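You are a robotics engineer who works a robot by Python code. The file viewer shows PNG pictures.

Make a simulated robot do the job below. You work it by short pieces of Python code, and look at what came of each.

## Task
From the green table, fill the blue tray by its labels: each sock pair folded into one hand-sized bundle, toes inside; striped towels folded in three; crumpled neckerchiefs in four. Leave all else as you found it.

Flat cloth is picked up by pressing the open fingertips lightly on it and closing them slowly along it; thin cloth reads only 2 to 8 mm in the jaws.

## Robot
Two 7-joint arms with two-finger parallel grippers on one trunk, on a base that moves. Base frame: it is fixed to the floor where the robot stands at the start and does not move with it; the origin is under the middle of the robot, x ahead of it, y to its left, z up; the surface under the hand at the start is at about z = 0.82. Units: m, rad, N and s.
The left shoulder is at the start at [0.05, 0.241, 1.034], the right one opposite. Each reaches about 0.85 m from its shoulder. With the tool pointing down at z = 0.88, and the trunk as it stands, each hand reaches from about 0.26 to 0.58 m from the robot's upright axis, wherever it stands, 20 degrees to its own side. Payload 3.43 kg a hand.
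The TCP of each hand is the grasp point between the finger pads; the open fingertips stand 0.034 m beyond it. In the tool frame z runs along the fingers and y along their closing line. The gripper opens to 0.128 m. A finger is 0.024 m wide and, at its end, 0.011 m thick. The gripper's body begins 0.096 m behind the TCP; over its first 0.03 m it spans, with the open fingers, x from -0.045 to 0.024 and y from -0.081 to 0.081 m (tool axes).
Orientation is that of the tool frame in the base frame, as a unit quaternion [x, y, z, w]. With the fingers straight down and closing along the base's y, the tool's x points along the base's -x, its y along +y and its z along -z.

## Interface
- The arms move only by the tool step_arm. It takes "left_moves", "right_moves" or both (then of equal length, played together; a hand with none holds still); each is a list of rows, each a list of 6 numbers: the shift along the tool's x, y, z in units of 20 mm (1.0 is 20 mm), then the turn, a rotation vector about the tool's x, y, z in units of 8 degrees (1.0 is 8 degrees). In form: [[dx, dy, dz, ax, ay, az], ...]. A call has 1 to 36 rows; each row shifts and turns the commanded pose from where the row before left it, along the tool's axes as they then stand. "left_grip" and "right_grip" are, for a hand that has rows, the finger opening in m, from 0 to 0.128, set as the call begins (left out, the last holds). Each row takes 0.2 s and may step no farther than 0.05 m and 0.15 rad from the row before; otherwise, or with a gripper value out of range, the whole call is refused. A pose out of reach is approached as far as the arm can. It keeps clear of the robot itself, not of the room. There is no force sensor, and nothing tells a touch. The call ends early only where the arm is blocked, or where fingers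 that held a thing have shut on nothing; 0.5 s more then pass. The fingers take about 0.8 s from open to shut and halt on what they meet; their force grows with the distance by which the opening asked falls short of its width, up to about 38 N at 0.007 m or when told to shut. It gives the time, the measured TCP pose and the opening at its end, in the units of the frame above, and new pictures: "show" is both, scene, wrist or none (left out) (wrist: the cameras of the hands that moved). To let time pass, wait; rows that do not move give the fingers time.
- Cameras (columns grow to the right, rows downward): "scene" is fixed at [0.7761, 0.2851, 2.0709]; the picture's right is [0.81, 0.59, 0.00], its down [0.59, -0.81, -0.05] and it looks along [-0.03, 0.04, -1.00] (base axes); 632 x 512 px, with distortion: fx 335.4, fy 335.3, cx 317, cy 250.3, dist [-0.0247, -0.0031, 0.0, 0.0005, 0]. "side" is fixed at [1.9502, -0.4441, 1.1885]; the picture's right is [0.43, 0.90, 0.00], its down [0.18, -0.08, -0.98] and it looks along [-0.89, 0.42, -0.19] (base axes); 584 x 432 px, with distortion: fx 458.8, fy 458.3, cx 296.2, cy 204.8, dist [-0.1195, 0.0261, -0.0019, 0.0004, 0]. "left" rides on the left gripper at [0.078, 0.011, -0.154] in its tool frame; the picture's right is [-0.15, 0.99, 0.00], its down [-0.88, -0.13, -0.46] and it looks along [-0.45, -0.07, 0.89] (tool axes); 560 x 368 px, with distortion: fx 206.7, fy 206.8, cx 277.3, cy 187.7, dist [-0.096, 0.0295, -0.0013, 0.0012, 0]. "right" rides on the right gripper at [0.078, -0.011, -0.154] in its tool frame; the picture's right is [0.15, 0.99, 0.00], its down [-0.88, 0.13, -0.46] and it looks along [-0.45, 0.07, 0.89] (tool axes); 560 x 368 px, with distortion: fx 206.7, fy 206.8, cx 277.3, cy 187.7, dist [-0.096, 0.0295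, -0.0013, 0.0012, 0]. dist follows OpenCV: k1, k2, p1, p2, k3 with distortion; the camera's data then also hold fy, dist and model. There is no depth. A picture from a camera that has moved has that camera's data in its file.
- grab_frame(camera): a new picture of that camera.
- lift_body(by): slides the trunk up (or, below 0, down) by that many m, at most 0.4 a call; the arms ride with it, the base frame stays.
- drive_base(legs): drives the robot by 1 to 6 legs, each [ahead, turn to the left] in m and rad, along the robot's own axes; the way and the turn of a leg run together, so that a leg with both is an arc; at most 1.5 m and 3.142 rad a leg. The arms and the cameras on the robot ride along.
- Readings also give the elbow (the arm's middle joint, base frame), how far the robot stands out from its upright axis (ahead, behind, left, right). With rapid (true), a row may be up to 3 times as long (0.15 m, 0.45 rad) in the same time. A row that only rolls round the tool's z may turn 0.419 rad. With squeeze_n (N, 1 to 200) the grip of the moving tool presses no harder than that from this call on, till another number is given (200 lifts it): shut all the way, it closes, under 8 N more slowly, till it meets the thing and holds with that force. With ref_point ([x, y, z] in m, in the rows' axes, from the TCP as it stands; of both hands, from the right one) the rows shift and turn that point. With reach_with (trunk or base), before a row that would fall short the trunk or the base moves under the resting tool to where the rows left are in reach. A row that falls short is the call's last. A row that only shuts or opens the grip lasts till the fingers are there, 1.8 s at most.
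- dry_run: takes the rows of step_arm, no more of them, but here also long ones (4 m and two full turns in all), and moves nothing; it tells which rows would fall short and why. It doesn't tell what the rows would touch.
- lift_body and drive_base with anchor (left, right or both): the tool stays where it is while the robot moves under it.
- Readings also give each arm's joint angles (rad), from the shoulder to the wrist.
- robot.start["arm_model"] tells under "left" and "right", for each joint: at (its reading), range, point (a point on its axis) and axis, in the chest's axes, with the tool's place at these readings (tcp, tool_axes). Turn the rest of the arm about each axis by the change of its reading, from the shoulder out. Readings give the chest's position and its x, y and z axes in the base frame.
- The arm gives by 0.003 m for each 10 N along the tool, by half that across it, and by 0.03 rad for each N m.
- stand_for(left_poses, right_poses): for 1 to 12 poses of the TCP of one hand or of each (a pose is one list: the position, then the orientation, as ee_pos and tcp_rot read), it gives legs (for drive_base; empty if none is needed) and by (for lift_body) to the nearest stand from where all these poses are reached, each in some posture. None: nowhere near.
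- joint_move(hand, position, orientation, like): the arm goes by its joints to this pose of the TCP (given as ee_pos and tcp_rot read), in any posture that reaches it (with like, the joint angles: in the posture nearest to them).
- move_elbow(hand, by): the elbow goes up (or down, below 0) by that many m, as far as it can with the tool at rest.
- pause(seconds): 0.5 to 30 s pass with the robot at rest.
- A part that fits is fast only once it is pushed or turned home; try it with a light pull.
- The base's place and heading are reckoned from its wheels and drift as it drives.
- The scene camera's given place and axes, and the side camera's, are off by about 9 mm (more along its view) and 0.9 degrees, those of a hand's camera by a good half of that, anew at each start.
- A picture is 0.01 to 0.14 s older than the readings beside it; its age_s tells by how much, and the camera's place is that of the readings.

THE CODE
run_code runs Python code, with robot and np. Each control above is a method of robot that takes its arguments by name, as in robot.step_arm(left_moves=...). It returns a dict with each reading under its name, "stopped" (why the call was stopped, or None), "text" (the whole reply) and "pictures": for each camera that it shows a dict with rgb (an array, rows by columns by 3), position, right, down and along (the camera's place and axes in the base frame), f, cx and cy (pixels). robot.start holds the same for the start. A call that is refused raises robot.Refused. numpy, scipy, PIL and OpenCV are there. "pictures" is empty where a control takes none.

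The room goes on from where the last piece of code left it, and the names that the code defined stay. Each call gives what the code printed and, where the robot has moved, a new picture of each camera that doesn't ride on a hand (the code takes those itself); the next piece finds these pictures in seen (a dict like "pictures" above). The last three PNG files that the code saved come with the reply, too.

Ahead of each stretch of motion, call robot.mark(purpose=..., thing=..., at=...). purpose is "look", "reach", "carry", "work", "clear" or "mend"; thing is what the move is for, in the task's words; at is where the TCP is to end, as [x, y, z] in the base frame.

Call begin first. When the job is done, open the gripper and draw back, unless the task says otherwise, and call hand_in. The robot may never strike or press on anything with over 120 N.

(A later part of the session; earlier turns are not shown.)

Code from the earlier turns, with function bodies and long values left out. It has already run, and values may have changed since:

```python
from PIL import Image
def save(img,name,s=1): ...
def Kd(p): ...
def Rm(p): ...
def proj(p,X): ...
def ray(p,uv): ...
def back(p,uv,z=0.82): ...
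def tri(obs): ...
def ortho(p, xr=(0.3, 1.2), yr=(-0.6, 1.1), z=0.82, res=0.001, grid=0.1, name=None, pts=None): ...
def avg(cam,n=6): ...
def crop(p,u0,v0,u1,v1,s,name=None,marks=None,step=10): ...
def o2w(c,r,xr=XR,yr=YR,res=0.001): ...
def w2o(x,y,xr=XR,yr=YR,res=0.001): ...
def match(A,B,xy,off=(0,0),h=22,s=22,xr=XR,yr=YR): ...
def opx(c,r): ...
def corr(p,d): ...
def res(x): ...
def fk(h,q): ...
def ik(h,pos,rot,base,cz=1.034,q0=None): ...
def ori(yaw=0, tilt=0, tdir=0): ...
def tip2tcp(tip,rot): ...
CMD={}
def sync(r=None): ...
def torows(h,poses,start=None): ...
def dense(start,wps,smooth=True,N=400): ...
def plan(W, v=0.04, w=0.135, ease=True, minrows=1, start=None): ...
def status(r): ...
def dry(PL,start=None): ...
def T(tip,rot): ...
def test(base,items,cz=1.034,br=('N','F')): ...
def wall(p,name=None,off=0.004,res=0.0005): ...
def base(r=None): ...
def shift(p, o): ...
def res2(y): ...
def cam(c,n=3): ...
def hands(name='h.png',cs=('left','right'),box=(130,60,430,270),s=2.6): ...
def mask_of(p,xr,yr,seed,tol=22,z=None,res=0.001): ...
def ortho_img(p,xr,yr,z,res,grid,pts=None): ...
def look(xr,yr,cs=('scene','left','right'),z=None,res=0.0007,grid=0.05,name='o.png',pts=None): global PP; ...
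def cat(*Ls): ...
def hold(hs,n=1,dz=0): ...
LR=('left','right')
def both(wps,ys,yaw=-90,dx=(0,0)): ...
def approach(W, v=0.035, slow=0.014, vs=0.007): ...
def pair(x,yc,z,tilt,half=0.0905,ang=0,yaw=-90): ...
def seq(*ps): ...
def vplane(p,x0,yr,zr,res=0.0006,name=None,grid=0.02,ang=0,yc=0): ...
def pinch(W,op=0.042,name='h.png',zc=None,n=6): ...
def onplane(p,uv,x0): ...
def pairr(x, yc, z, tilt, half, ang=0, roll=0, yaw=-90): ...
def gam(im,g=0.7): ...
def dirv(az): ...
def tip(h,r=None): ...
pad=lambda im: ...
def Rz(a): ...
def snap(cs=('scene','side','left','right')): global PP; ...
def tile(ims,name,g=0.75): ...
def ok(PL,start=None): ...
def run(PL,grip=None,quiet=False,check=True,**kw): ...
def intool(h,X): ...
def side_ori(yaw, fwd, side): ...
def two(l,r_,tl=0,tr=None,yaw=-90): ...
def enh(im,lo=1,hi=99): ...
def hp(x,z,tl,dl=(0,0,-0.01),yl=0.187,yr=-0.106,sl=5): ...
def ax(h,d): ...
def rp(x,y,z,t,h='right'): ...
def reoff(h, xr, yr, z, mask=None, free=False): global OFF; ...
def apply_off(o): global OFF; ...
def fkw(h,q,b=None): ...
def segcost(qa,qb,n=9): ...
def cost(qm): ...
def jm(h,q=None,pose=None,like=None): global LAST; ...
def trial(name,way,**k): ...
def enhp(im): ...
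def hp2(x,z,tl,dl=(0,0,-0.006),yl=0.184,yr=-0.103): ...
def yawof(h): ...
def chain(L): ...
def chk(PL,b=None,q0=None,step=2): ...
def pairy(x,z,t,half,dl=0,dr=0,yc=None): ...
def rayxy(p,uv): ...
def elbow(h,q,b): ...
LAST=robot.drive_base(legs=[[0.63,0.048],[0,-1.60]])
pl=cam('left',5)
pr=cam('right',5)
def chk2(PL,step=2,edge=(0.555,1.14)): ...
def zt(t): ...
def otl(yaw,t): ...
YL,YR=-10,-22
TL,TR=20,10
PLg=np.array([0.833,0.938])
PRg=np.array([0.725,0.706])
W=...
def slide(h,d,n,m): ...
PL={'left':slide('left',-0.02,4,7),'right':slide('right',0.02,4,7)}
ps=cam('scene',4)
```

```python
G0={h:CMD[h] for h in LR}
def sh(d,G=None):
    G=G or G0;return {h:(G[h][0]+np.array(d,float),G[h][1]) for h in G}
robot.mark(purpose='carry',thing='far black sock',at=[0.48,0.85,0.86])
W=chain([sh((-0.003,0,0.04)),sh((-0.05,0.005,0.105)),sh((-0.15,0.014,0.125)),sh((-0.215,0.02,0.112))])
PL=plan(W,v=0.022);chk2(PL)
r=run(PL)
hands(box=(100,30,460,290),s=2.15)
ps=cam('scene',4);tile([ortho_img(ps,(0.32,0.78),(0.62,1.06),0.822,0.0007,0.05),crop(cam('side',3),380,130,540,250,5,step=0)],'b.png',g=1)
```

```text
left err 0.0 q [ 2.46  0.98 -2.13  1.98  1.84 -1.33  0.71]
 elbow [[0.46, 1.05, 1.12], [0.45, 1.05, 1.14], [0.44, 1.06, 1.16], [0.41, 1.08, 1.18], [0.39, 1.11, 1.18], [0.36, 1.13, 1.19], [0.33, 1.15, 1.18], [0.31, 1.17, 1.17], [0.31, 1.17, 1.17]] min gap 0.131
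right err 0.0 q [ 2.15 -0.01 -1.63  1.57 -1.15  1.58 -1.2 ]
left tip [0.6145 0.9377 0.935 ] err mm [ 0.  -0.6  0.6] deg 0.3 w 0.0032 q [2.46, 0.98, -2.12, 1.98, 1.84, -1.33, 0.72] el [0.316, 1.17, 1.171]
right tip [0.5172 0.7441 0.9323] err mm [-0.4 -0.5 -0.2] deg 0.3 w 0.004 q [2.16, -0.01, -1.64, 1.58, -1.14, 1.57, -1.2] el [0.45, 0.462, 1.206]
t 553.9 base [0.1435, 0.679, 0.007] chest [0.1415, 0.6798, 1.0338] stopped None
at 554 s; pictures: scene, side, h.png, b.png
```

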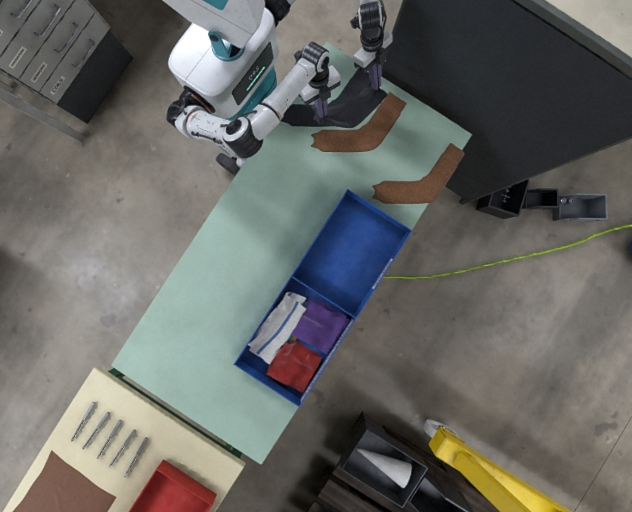

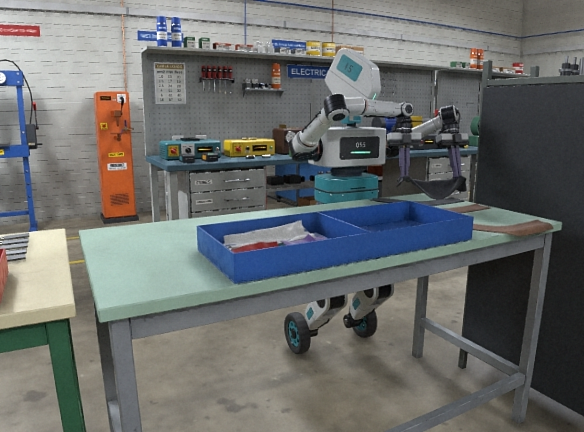

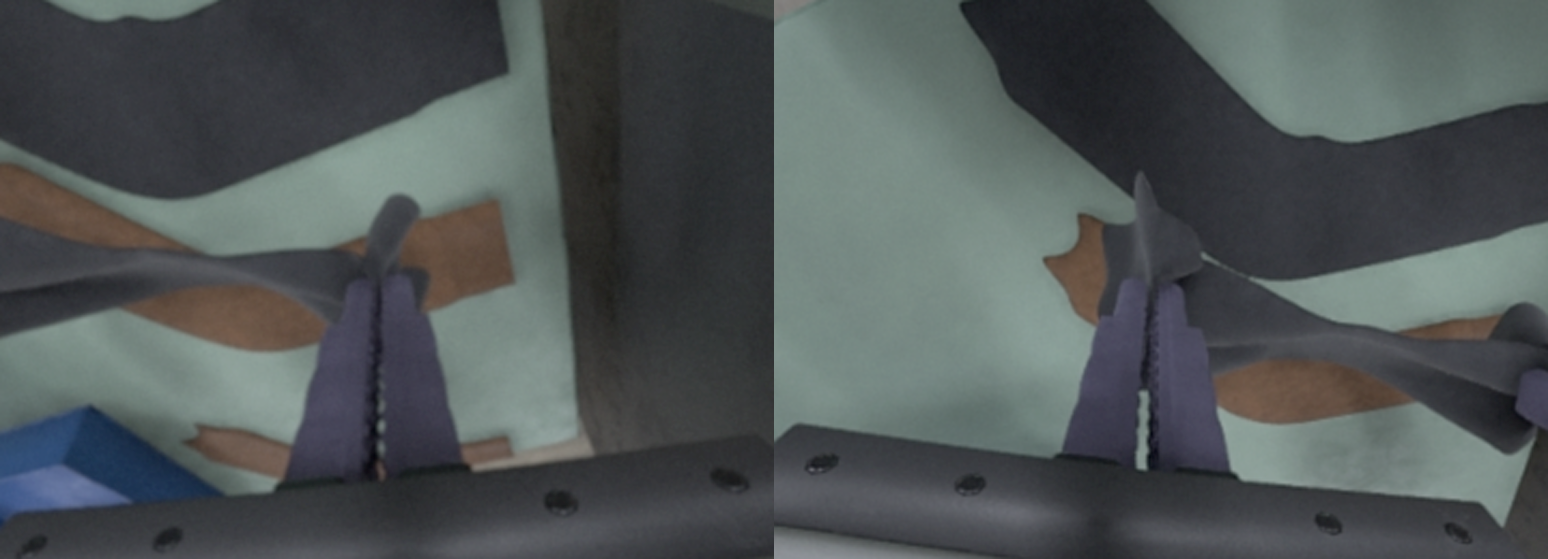

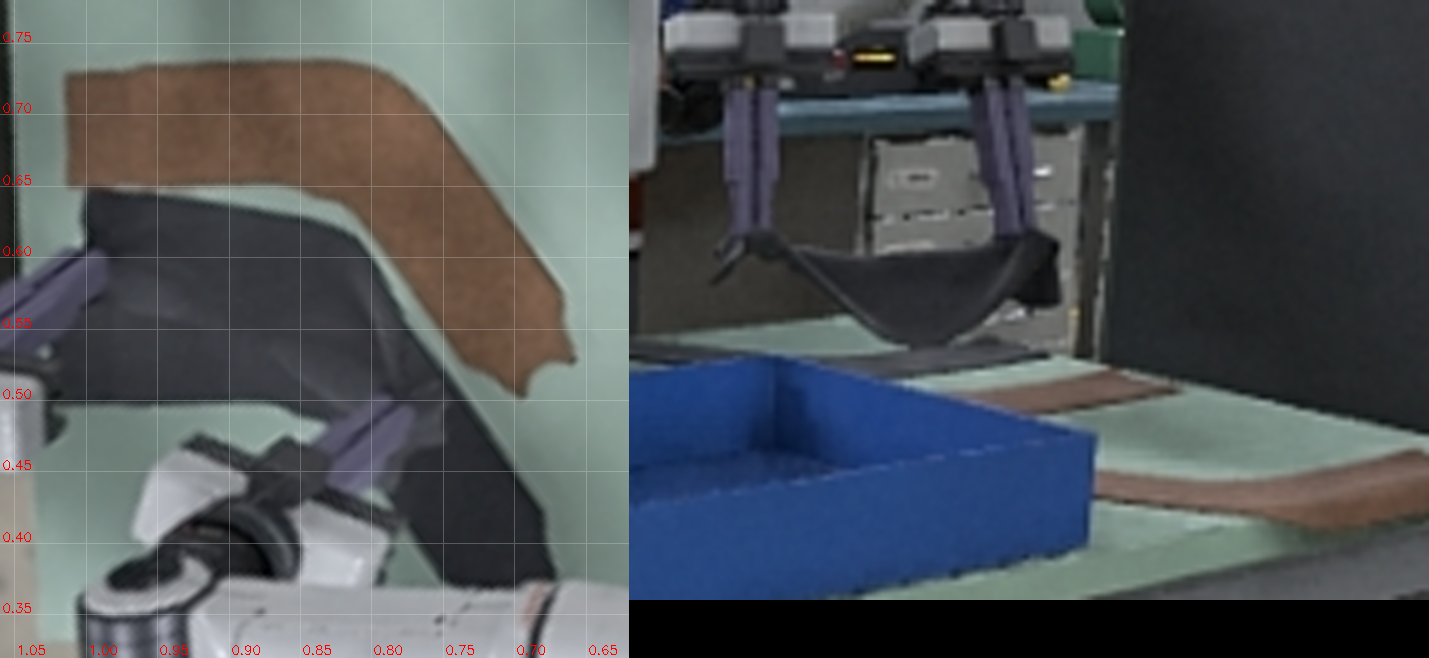

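```python
NV=np.array([0.9,-0.44,0]);CV=np.array([0.44,0.9,0]);D0=np.array([-0.302,0.0275,0])
robot.mark(purpose='carry',thing='far black sock',at=[0.475,0.85,0.865])
W=chain([sh(D0+NV*a+CV*c+[0,0,z]) for a,c,z in ((0.074,0.021,0.08),(0.04,0.017,0.052),(0.013,0.008,0.028),(0,0,0.012))])
PL=plan(W,v=0.014);chk2(PL)
r=run(PL)
hands(box=(100,30,460,290),s=2.15)
ps=cam('scene',4);tile([ortho_img(ps,(0.32,0.78),(0.62,1.06),0.822,0.0007,0.05),crop(cam('side',3),340,130,500,250,5,step=0)],'b.png',g=0.8)
```

```text
left err 0.0 q [ 2.43  1.26 -2.27  2.41  1.55 -1.27  0.93]
 elbow [[0.32, 1.17, 1.17], [0.32, 1.18, 1.16], [0.3, 1.19, 1.15], [0.29, 1.2, 1.13], [0.28, 1.21, 1.12], [0.27, 1.21, 1.11], [0.27, 1.21, 1.11]] min gap 0.237
right err 0.0 q [ 2.1  -0.1  -1.71  1.89 -1.24  1.35 -0.84]
left tip [0.5271 0.9457 0.8345] err mm [-0.4 -0.1  0.1] deg 0.2 w 0.0032 q [2.3, 1.28, -2.13, 2.41, 1.53, -1.32, 0.93] el [0.274, 1.214, 1.096]
right tip [0.4305 0.7515 0.8325] err mm [-0.1 -0.6  0. ] deg 0.3 w 0.004 q [2.11, -0.1, -1.72, 1.9, -1.24, 1.35, -0.84] el [0.457, 0.491, 1.189]
t 556.9 base [0.1435, 0.679, 0.007] chest [0.1414, 0.6799, 1.0343] stopped None
at 557 s; pictures: scene, side, h.png, b.png
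```

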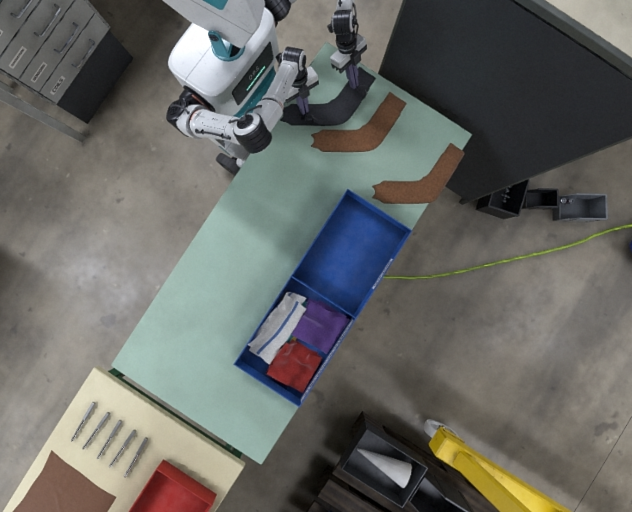

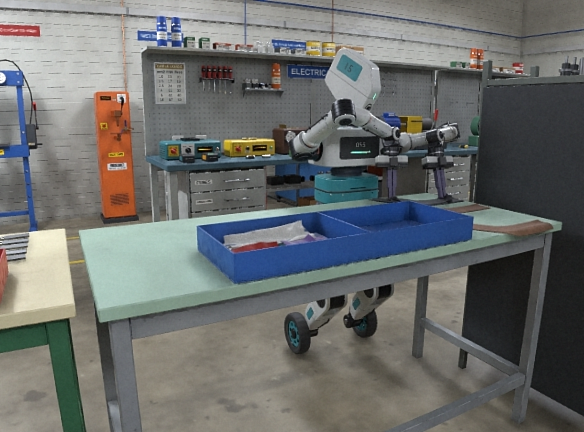

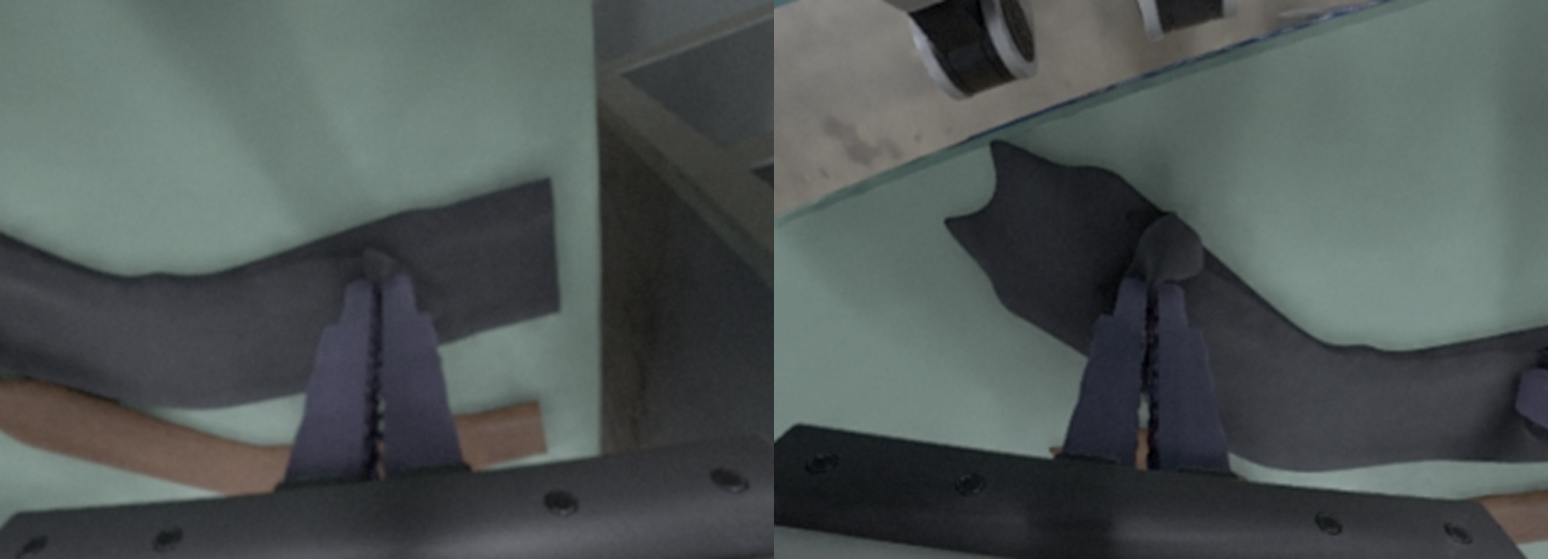

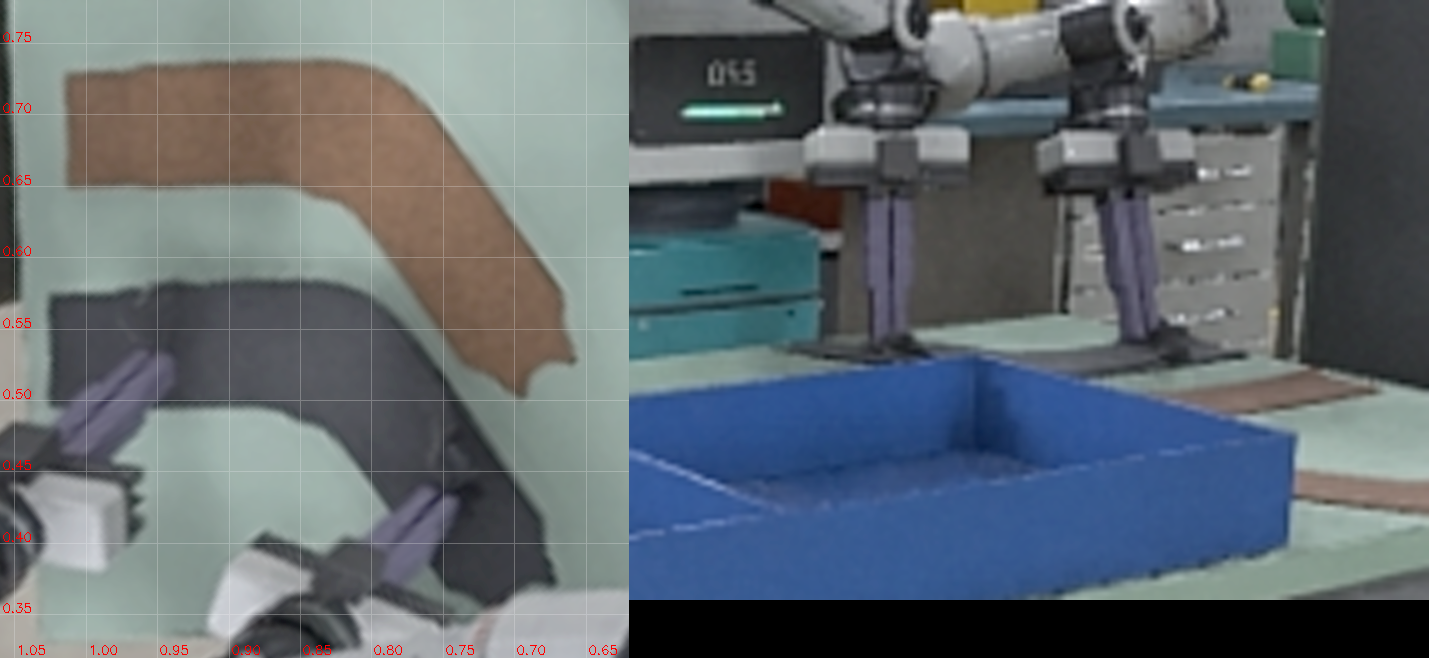

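```python
def dark(p,box,s,lo=25,hi=110):
    im=crop(p,*box,s,step=0).astype(float).mean(2);im=np.clip((im-lo)/(hi-lo),0,1)*255
    return np.repeat(im[...,None],3,2).astype(np.uint8)
pl=cam('left',12);pr=cam('right',12)
tile([dark(pl,(220,100,380,220),4.8,35,95),dark(pr,(170,85,330,205),4.8,20,85)],'a.png',g=1)
ps=cam('scene',12);o=ortho_img(ps,(0.34,0.62),(0.64,1.05),0.826,0.0004,0.05).astype(float);o=np.clip((o-50)/(130-50),0,1)*255
Image.fromarray(o.astype(np.uint8)).save('b.png')
```

```text
at 557 s; pictures: a.png, b.png
```

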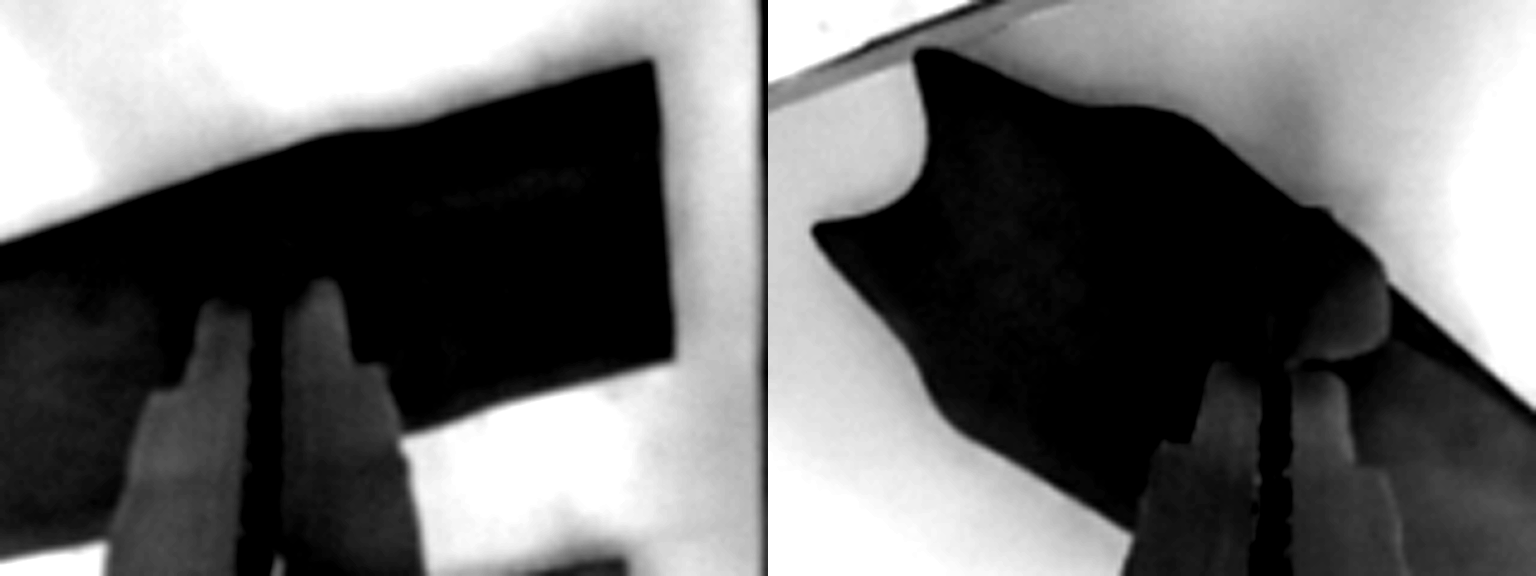

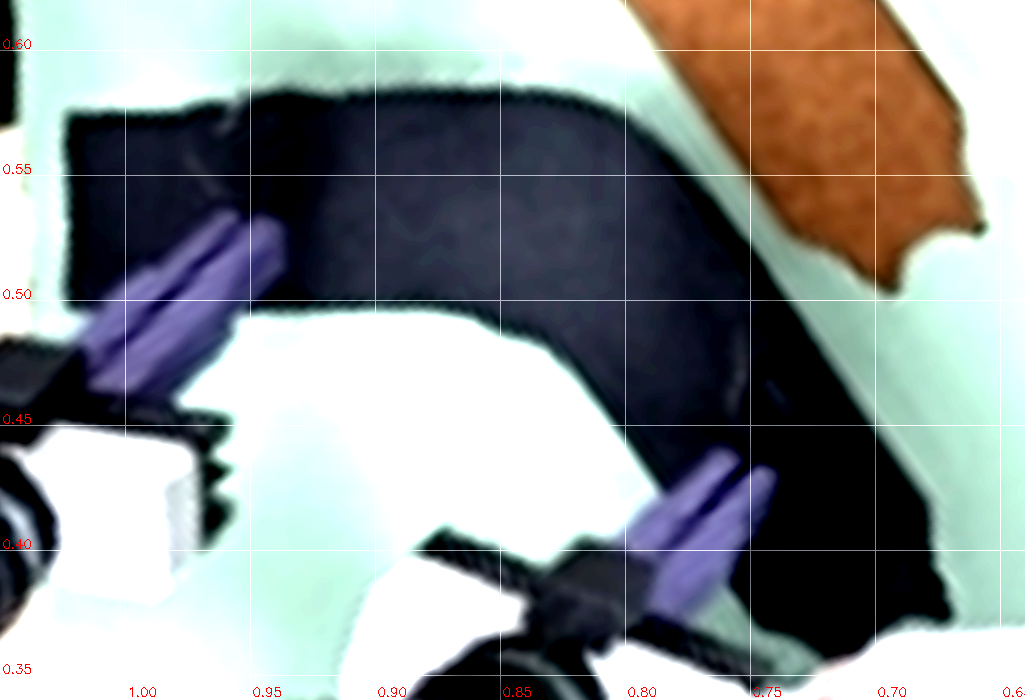

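```python
def dark(p,box,s,ql=0.5,qh=50):
    im=crop(p,*box,s,step=0).astype(float).mean(2);lo,hi=np.percentile(im,[ql,qh]);im=np.clip((im-lo)/(hi-lo),0,1)*255
    return np.repeat(im[...,None],3,2).astype(np.uint8)
tile([dark(pl,(220,100,380,220),4.8,0.2,48),dark(pr,(170,85,330,205),4.8,0.2,48)],'a.png',g=0.9)
tile([dark(cam('side',12),(370,180,490,220),12,0.2,70)],'b.png',g=0.9)
```

```text
at 557 s; pictures: a.png, b.png
```

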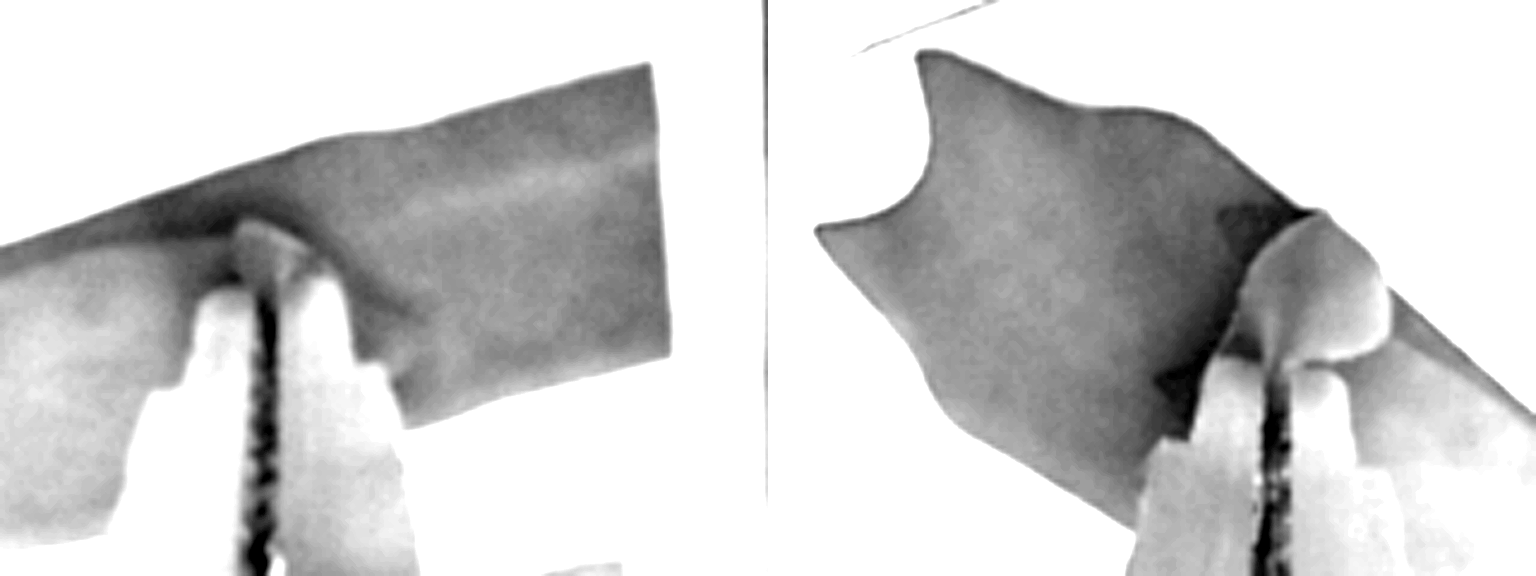

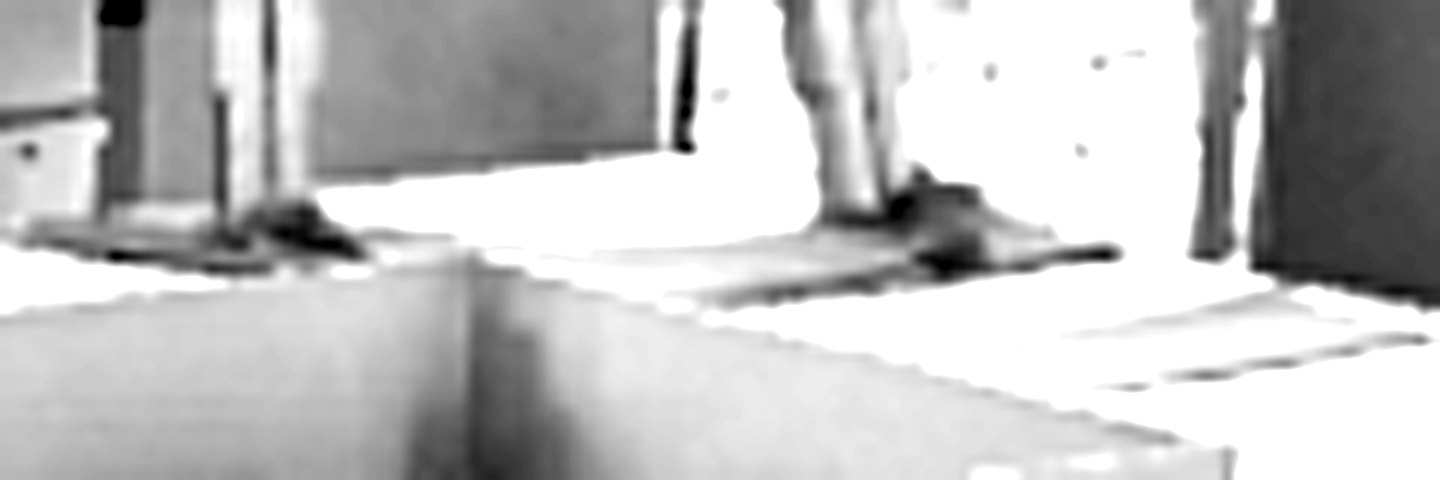

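```python
robot.mark(purpose='clear',thing='far black sock',at=[0.48,0.85,0.91])
A={'left':slide('left',0.02,4,5),'right':slide('right',-0.02,4,5)}
E={h:A[h][-1] for h in LR}
B=plan(chain([sh((0,0,0.03),E),sh((0.03,-0.003,0.065),E)]),v=0.02,start=E)
r=run(cat(A,B),grip={'left':0.046,'right':0.046},squeeze_n=200)
pl=cam('left',8);pr=cam('right',8)
tile([dark(pl,(160,60,400,240),3.2,0.2,42),dark(pr,(140,50,380,230),3.2,0.2,42)],'a.png',g=0.9)
PLg=np.array([0.980,0.922]);PRg=np.array([0.876,0.690])
ps=cam('scene',6);Image.fromarray(ortho_img(ps,(0.46,1.06),(0.60,1.06),0.822,0.0006,0.05,pts=[PLg+[-0.007,d] for d in(-.028,.028)]+[PRg+[-0.008,d] for d in(-.028,.028)])).save('b.png')
```

```text
left tip [0.5609 0.962  0.8995] err mm [ 0.1 -0.5  0.1] deg 0.4 w 0.0462 q [2.36, 1.23, -2.0, 2.21, 1.72, -1.43, 0.78] el [0.281, 1.207, 1.114]
right tip [0.4534 0.7298 0.8975] err mm [ 0.4 -0.7  0. ] deg 0.2 w 0.046 q [2.17, 0.02, -1.63, 1.85, -1.14, 1.48, -0.98] el [0.448, 0.452, 1.21]
t 559.5 base [0.1434, 0.679, 0.007] chest [0.1415, 0.6799, 1.034] stopped None
at 559 s; pictures: scene, side, a.png, b.png
```

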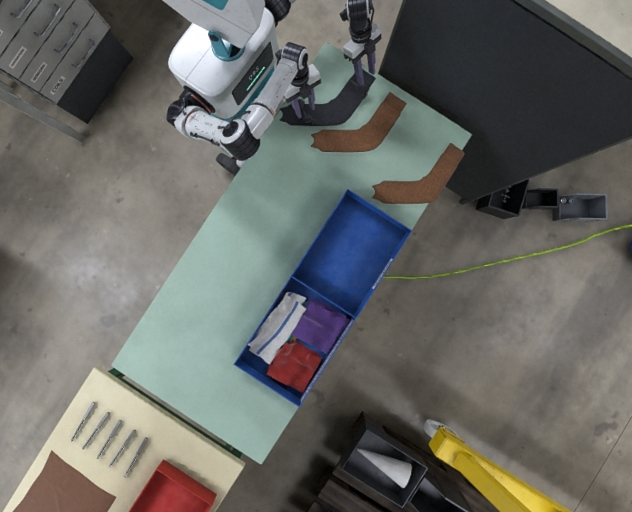

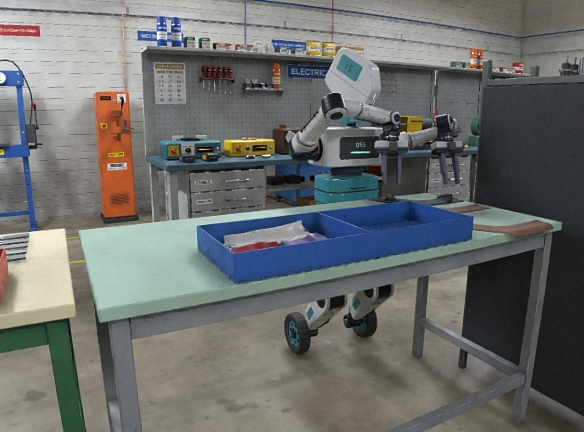

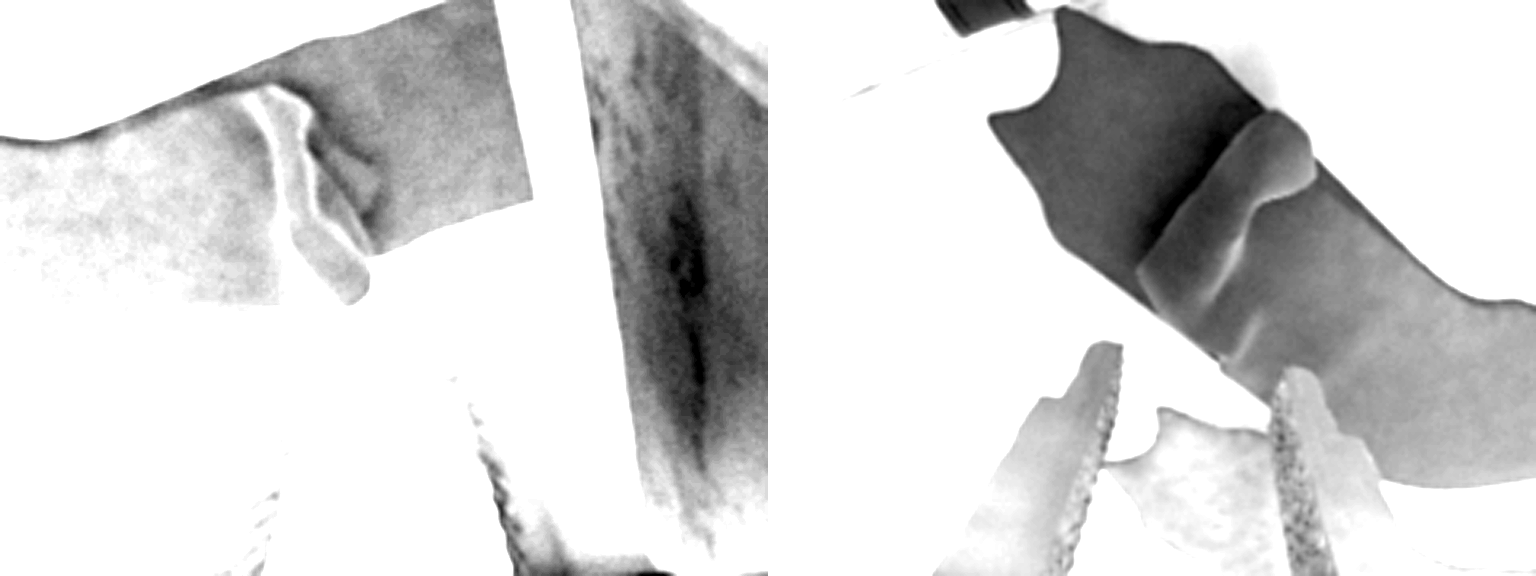

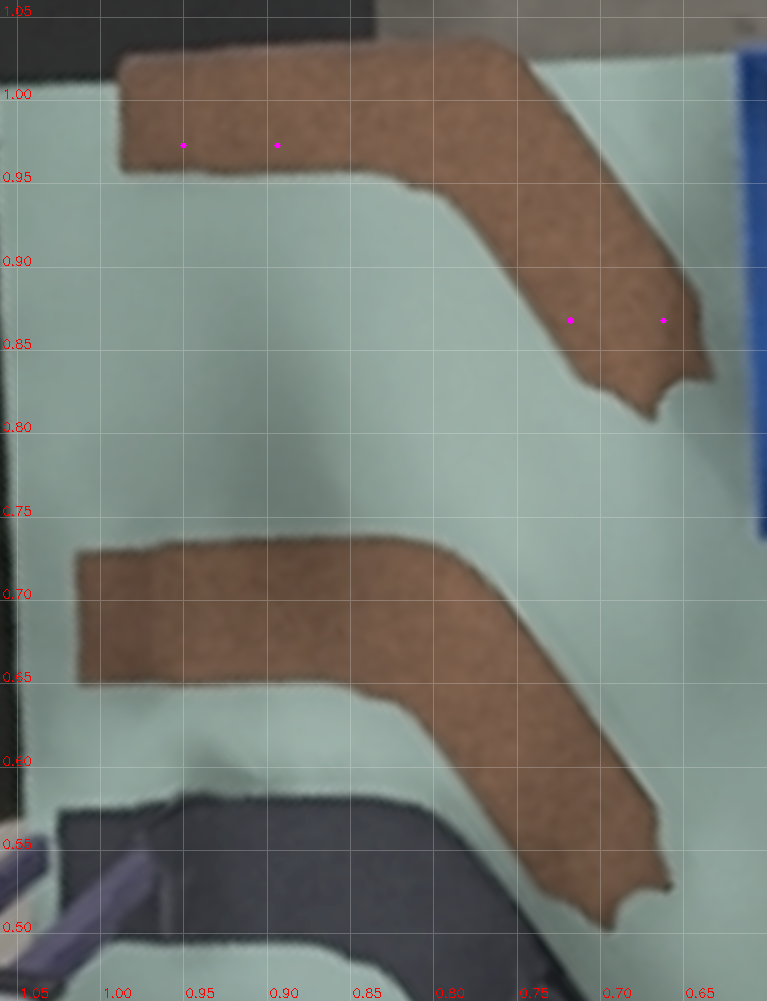

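```python
TL,TR=54,47
PLg=np.array([0.981,0.920]);PRg=np.array([0.880,0.695])
W={'left':[T((0.70,0.93,0.925),otl(-5,33)),T((0.90,0.92,0.89),otl(0,50)),T((*PLg,0.8293),otl(0,TL))],'right':[T((0.60,0.715,0.925),otl(-12,25)),T((0.80,0.70,0.89),otl(-2,43)),T((*PRg,0.828),otl(0,TR))]}
PL=approach(W,v=0.035);chk2(PL,step=2);dry(PL)
# later set-down poses
E2={'left':T((0.678,0.928,0.84),otl(0,46)),'right':T((0.577,0.742,0.84),otl(0,39))}
PL2=plan(chain([{h:(PL[h][-1][0]+[-0.02,0,0.06],PL[h][-1][1]) for h in LR},E2]),v=0.04,start={h:PL[h][-1] for h in LR})
chk2(cat(PL,PL2),step=3);dry(cat(PL,PL2))
```

```text
left err 0.0 q [ 1.66  0.37 -2.    0.83  1.23 -0.53  0.85]
 elbow [[0.29, 1.2, 1.12], [0.32, 1.18, 1.14], [0.35, 1.16, 1.15], [0.39, 1.14, 1.14], [0.42, 1.11, 1.13], [0.45, 1.08, 1.11], [0.48, 1.03, 1.07], [0.48, 1.02, 1.06], [0.49, 1.02, 1.05], [0.49, 1.02, 1.05]] min gap 0.121
right err 0.0 q [ 1.79 -0.05 -2.08  1.01 -1.93  0.91 -1.79]
every row is in reach
left err 0.0 q [ 1.99  1.07 -2.07  2.27  0.82 -1.11  1.43]
 elbow [[0.29, 1.2, 1.12], [0.34, 1.17, 1.14], [0.39, 1.14, 1.14], [0.43, 1.09, 1.12], [0.48, 1.03, 1.07], [0.48, 1.02, 1.05], [0.48, 1.02, 1.06], [0.44, 1.09, 1.11], [0.38, 1.15, 1.11], [0.34, 1.19, 1.09], [0.34, 1.19, 1.09]] min gap 0.125
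right err 0.0 q [ 2.12 -0.07 -1.9   1.97 -1.82  1.33 -1.05]
every row is in reach
at 559 s; pictures: scene, side
```

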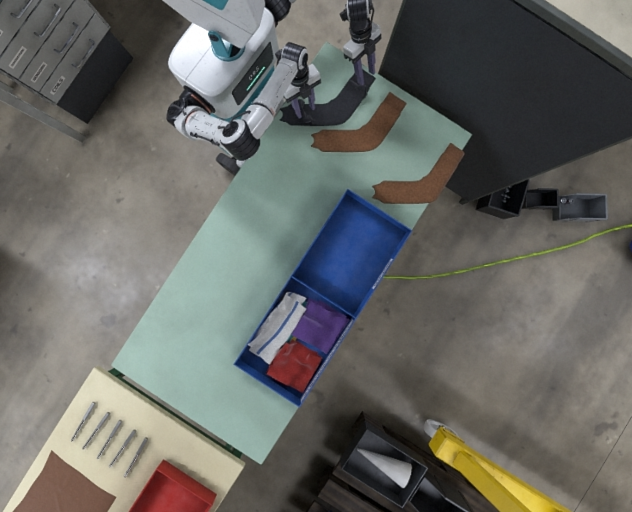

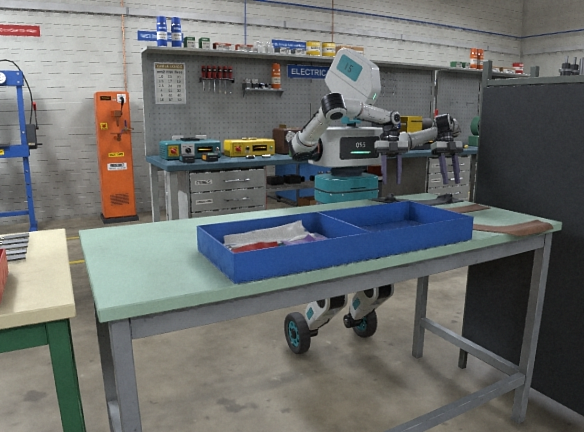

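```python
robot.mark(purpose='reach',thing='far brown sock',at=[0.905,0.81,0.85])
r=run(PL,grip={'left':0.046,'right':0.046})
hands()
tile([crop(cam('side',3),420,150,584,260,6,step=0)],'b.png')
```

```text
left tip [0.981  0.92   0.8318] err mm [ 0.  -0.2  2.4] deg 0.3 w 0.0462 q [1.66, 0.37, -2.01, 0.83, 1.23, -0.54, 0.86] el [0.486, 1.017, 1.053]
right tip [0.8804 0.6946 0.8309] err mm [ 0.4 -0.4  2.8] deg 0.2 w 0.046 q [1.78, -0.04, -2.04, 1.01, -1.96, 0.92, -1.81] el [0.497, 0.47, 1.088]
t 563.5 base [0.1435, 0.679, 0.007] chest [0.1409, 0.6798, 1.0341] stopped None
at 566 s; pictures: scene, side, h.png, b.png
```

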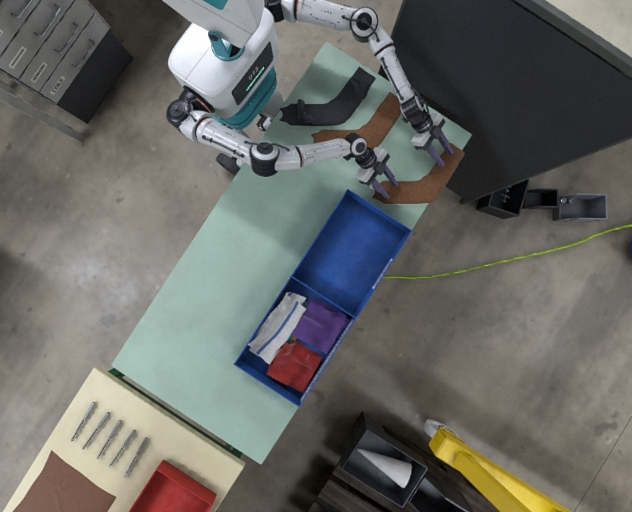

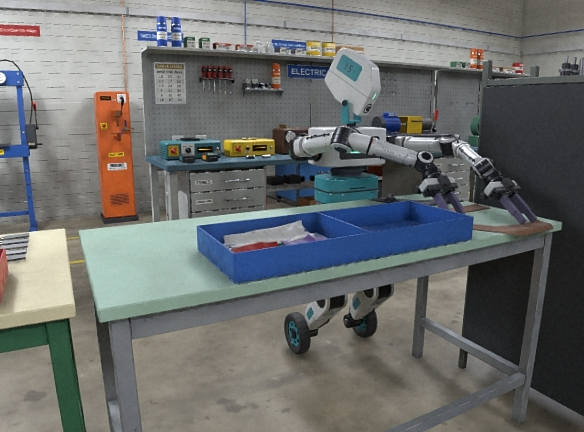

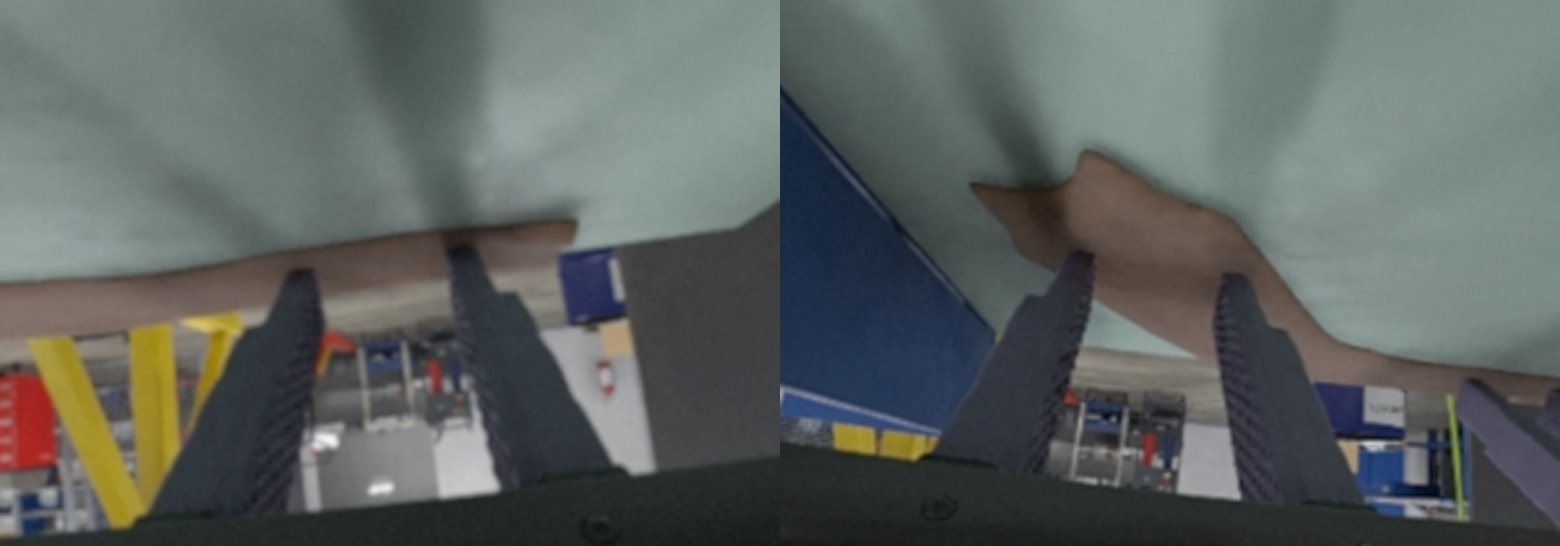

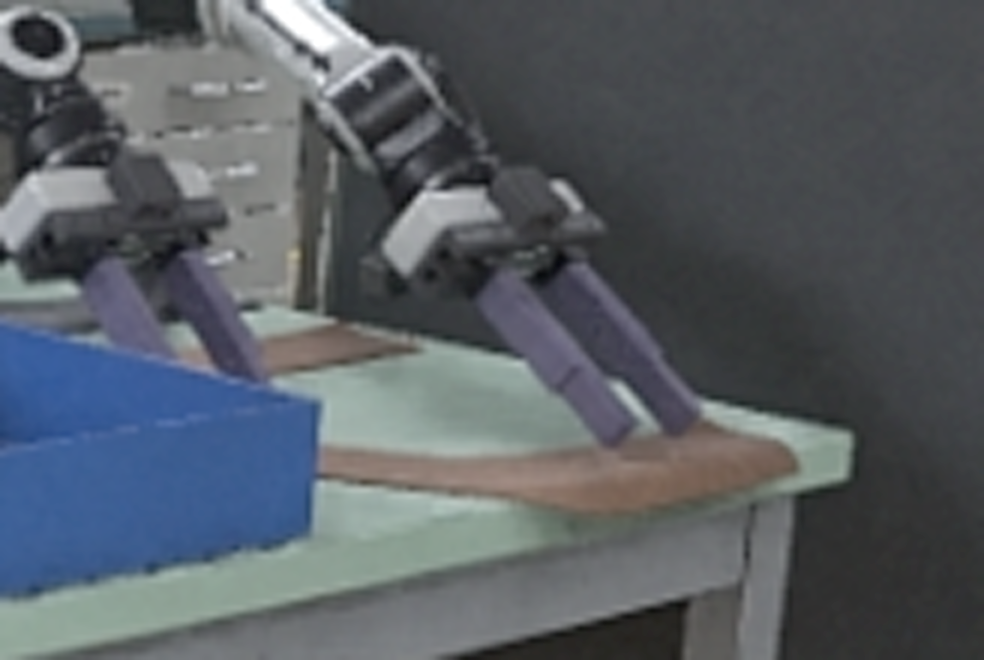

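```python
PL={'left':slide('left',-0.021,4,7),'right':slide('right',0.021,4,7)}
r=run(PL,grip={'left':0,'right':0},squeeze_n=25,check=False)
hands()
ps=cam('scene',4);tile([ortho_img(ps,(0.76,1.08),(0.60,1.04),0.822,0.0006,0.05),crop(cam('side',3),440,170,570,250,6,step=0)],'b.png',g=0.9)
```

```text
left tip [0.9812 0.8991 0.8319] err mm [0.1 0.  2.5] deg 0.4 w 0.0035 q [1.67, 0.32, -2.04, 0.83, 1.22, -0.54, 0.91] el [0.489, 1.0039, 1.056]
right tip [0.8803 0.716  0.831 ] err mm [0.3 0.  2.9] deg 0.2 w 0.0035 q [1.75, -0.11, -2.03, 0.92, -1.94, 0.93, -1.83] el [0.495, 0.491, 1.082]
t 567.5 base [0.1435, 0.679, 0.007] chest [0.1408, 0.6798, 1.0357] stopped None
at 567 s; pictures: scene, side, h.png, b.png
```

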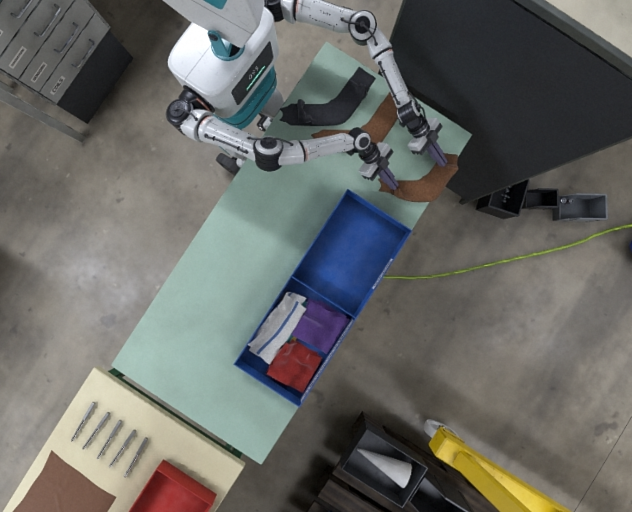

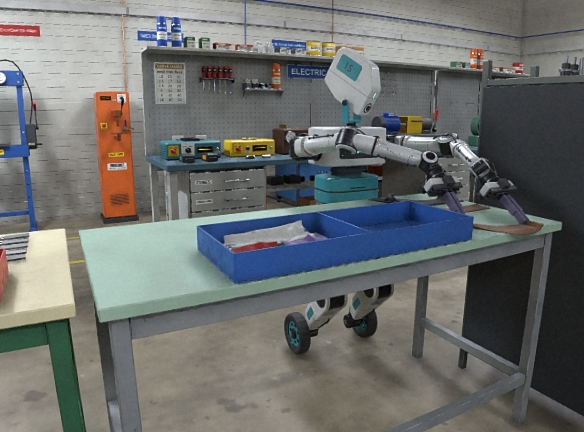

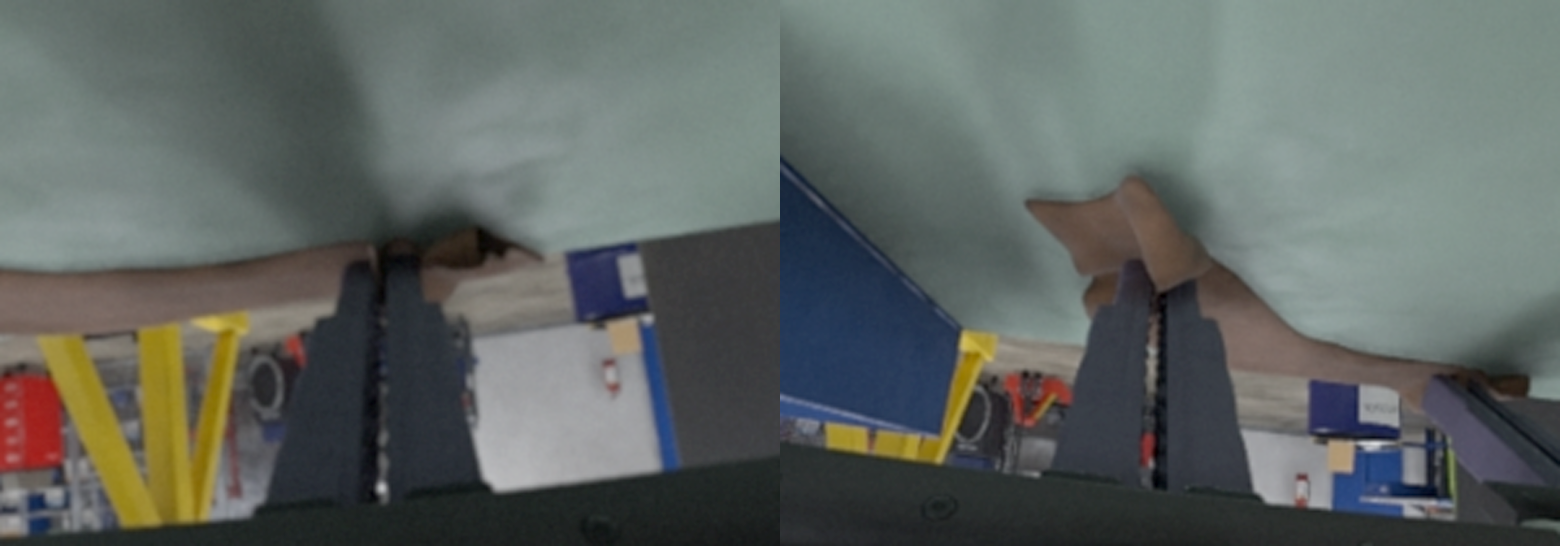

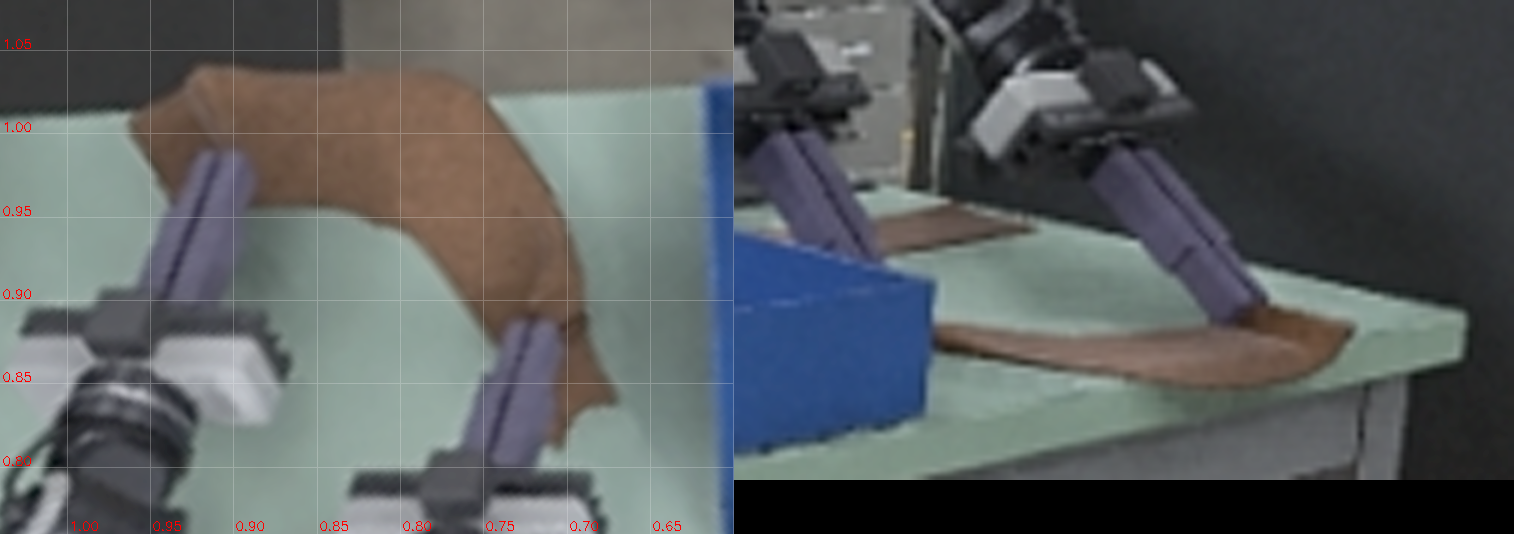

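```python
G0={h:CMD[h] for h in LR};TP={h:G0[h][0]+G0[h][1].apply([0,0,.034]) for h in LR}
def shb(d,dt=0): return {'left':T(TP['left']+np.array(d,float),otl(0,TL-dt)),'right':T(TP['right']+np.array(d,float),otl(0,TR-dt))}
D0=np.array([-0.3058,0.0262,0]);NV=np.array([0.885,-0.465,0])
robot.mark(purpose='carry',thing='far brown sock',at=[0.60,0.834,0.865])
W=chain([shb((-0.006,0,0.035)),shb((-0.07,0,0.088),2),shb((-0.17,-0.004,0.098),5)])
A=plan(W,v=0.024)
W=chain([shb((-0.006,0,0.035)),shb((-0.07,0,0.088),2),shb((-0.17,-0.004,0.098),5)]+[shb(D0+NV*a+[0,0,z],6) for a,z in ((0.072,0.078),(0.04,0.05),(0.013,0.027),(0,0.012))])
PL=plan(W,v=0.018);chk2(PL,step=3);print(len(PL['left']))
r=run(PL)
hands(box=(100,30,460,290),s=2.15)
ps=cam('scene',6);tile([ortho_img(ps,(0.46,0.80),(0.62,1.06),0.824,0.0006,0.05),crop(cam('side',3),380,150,520,240,5.5,step=0)],'b.png',g=0.9)
```

```text
left err 0.0 q [ 2.05  1.06 -2.16  2.3   0.76 -1.09  1.51]
 elbow [[0.49, 1.01, 1.06], [0.48, 1.03, 1.09], [0.45, 1.06, 1.12], [0.43, 1.09, 1.14], [0.4, 1.12, 1.15], [0.39, 1.14, 1.15], [0.37, 1.16, 1.13], [0.35, 1.18, 1.11], [0.34, 1.18, 1.1]] min gap 0.132
right err 0.0 q [ 2.09 -0.08 -1.89  1.99 -1.87  1.38 -1.01]
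23
left tip [0.675  0.9248 0.8419] err mm [-0.2 -0.4  0.5] deg 0.3 w 0.0037 q [2.06, 1.05, -2.17, 2.31, 0.76, -1.09, 1.52] el [0.343, 1.183, 1.102]
right tip [0.5744 0.7412 0.8396] err mm [ 0.3 -1.  -0.4] deg 0.1 w 0.0037 q [2.1, -0.08, -1.9, 1.99, -1.87, 1.37, -1.01] el [0.46, 0.483, 1.184]
t 572.5 base [0.1435, 0.679, 0.007] chest [0.1414, 0.6798, 1.0338] stopped None
at 573 s; pictures: scene, side, h.png, b.png
```

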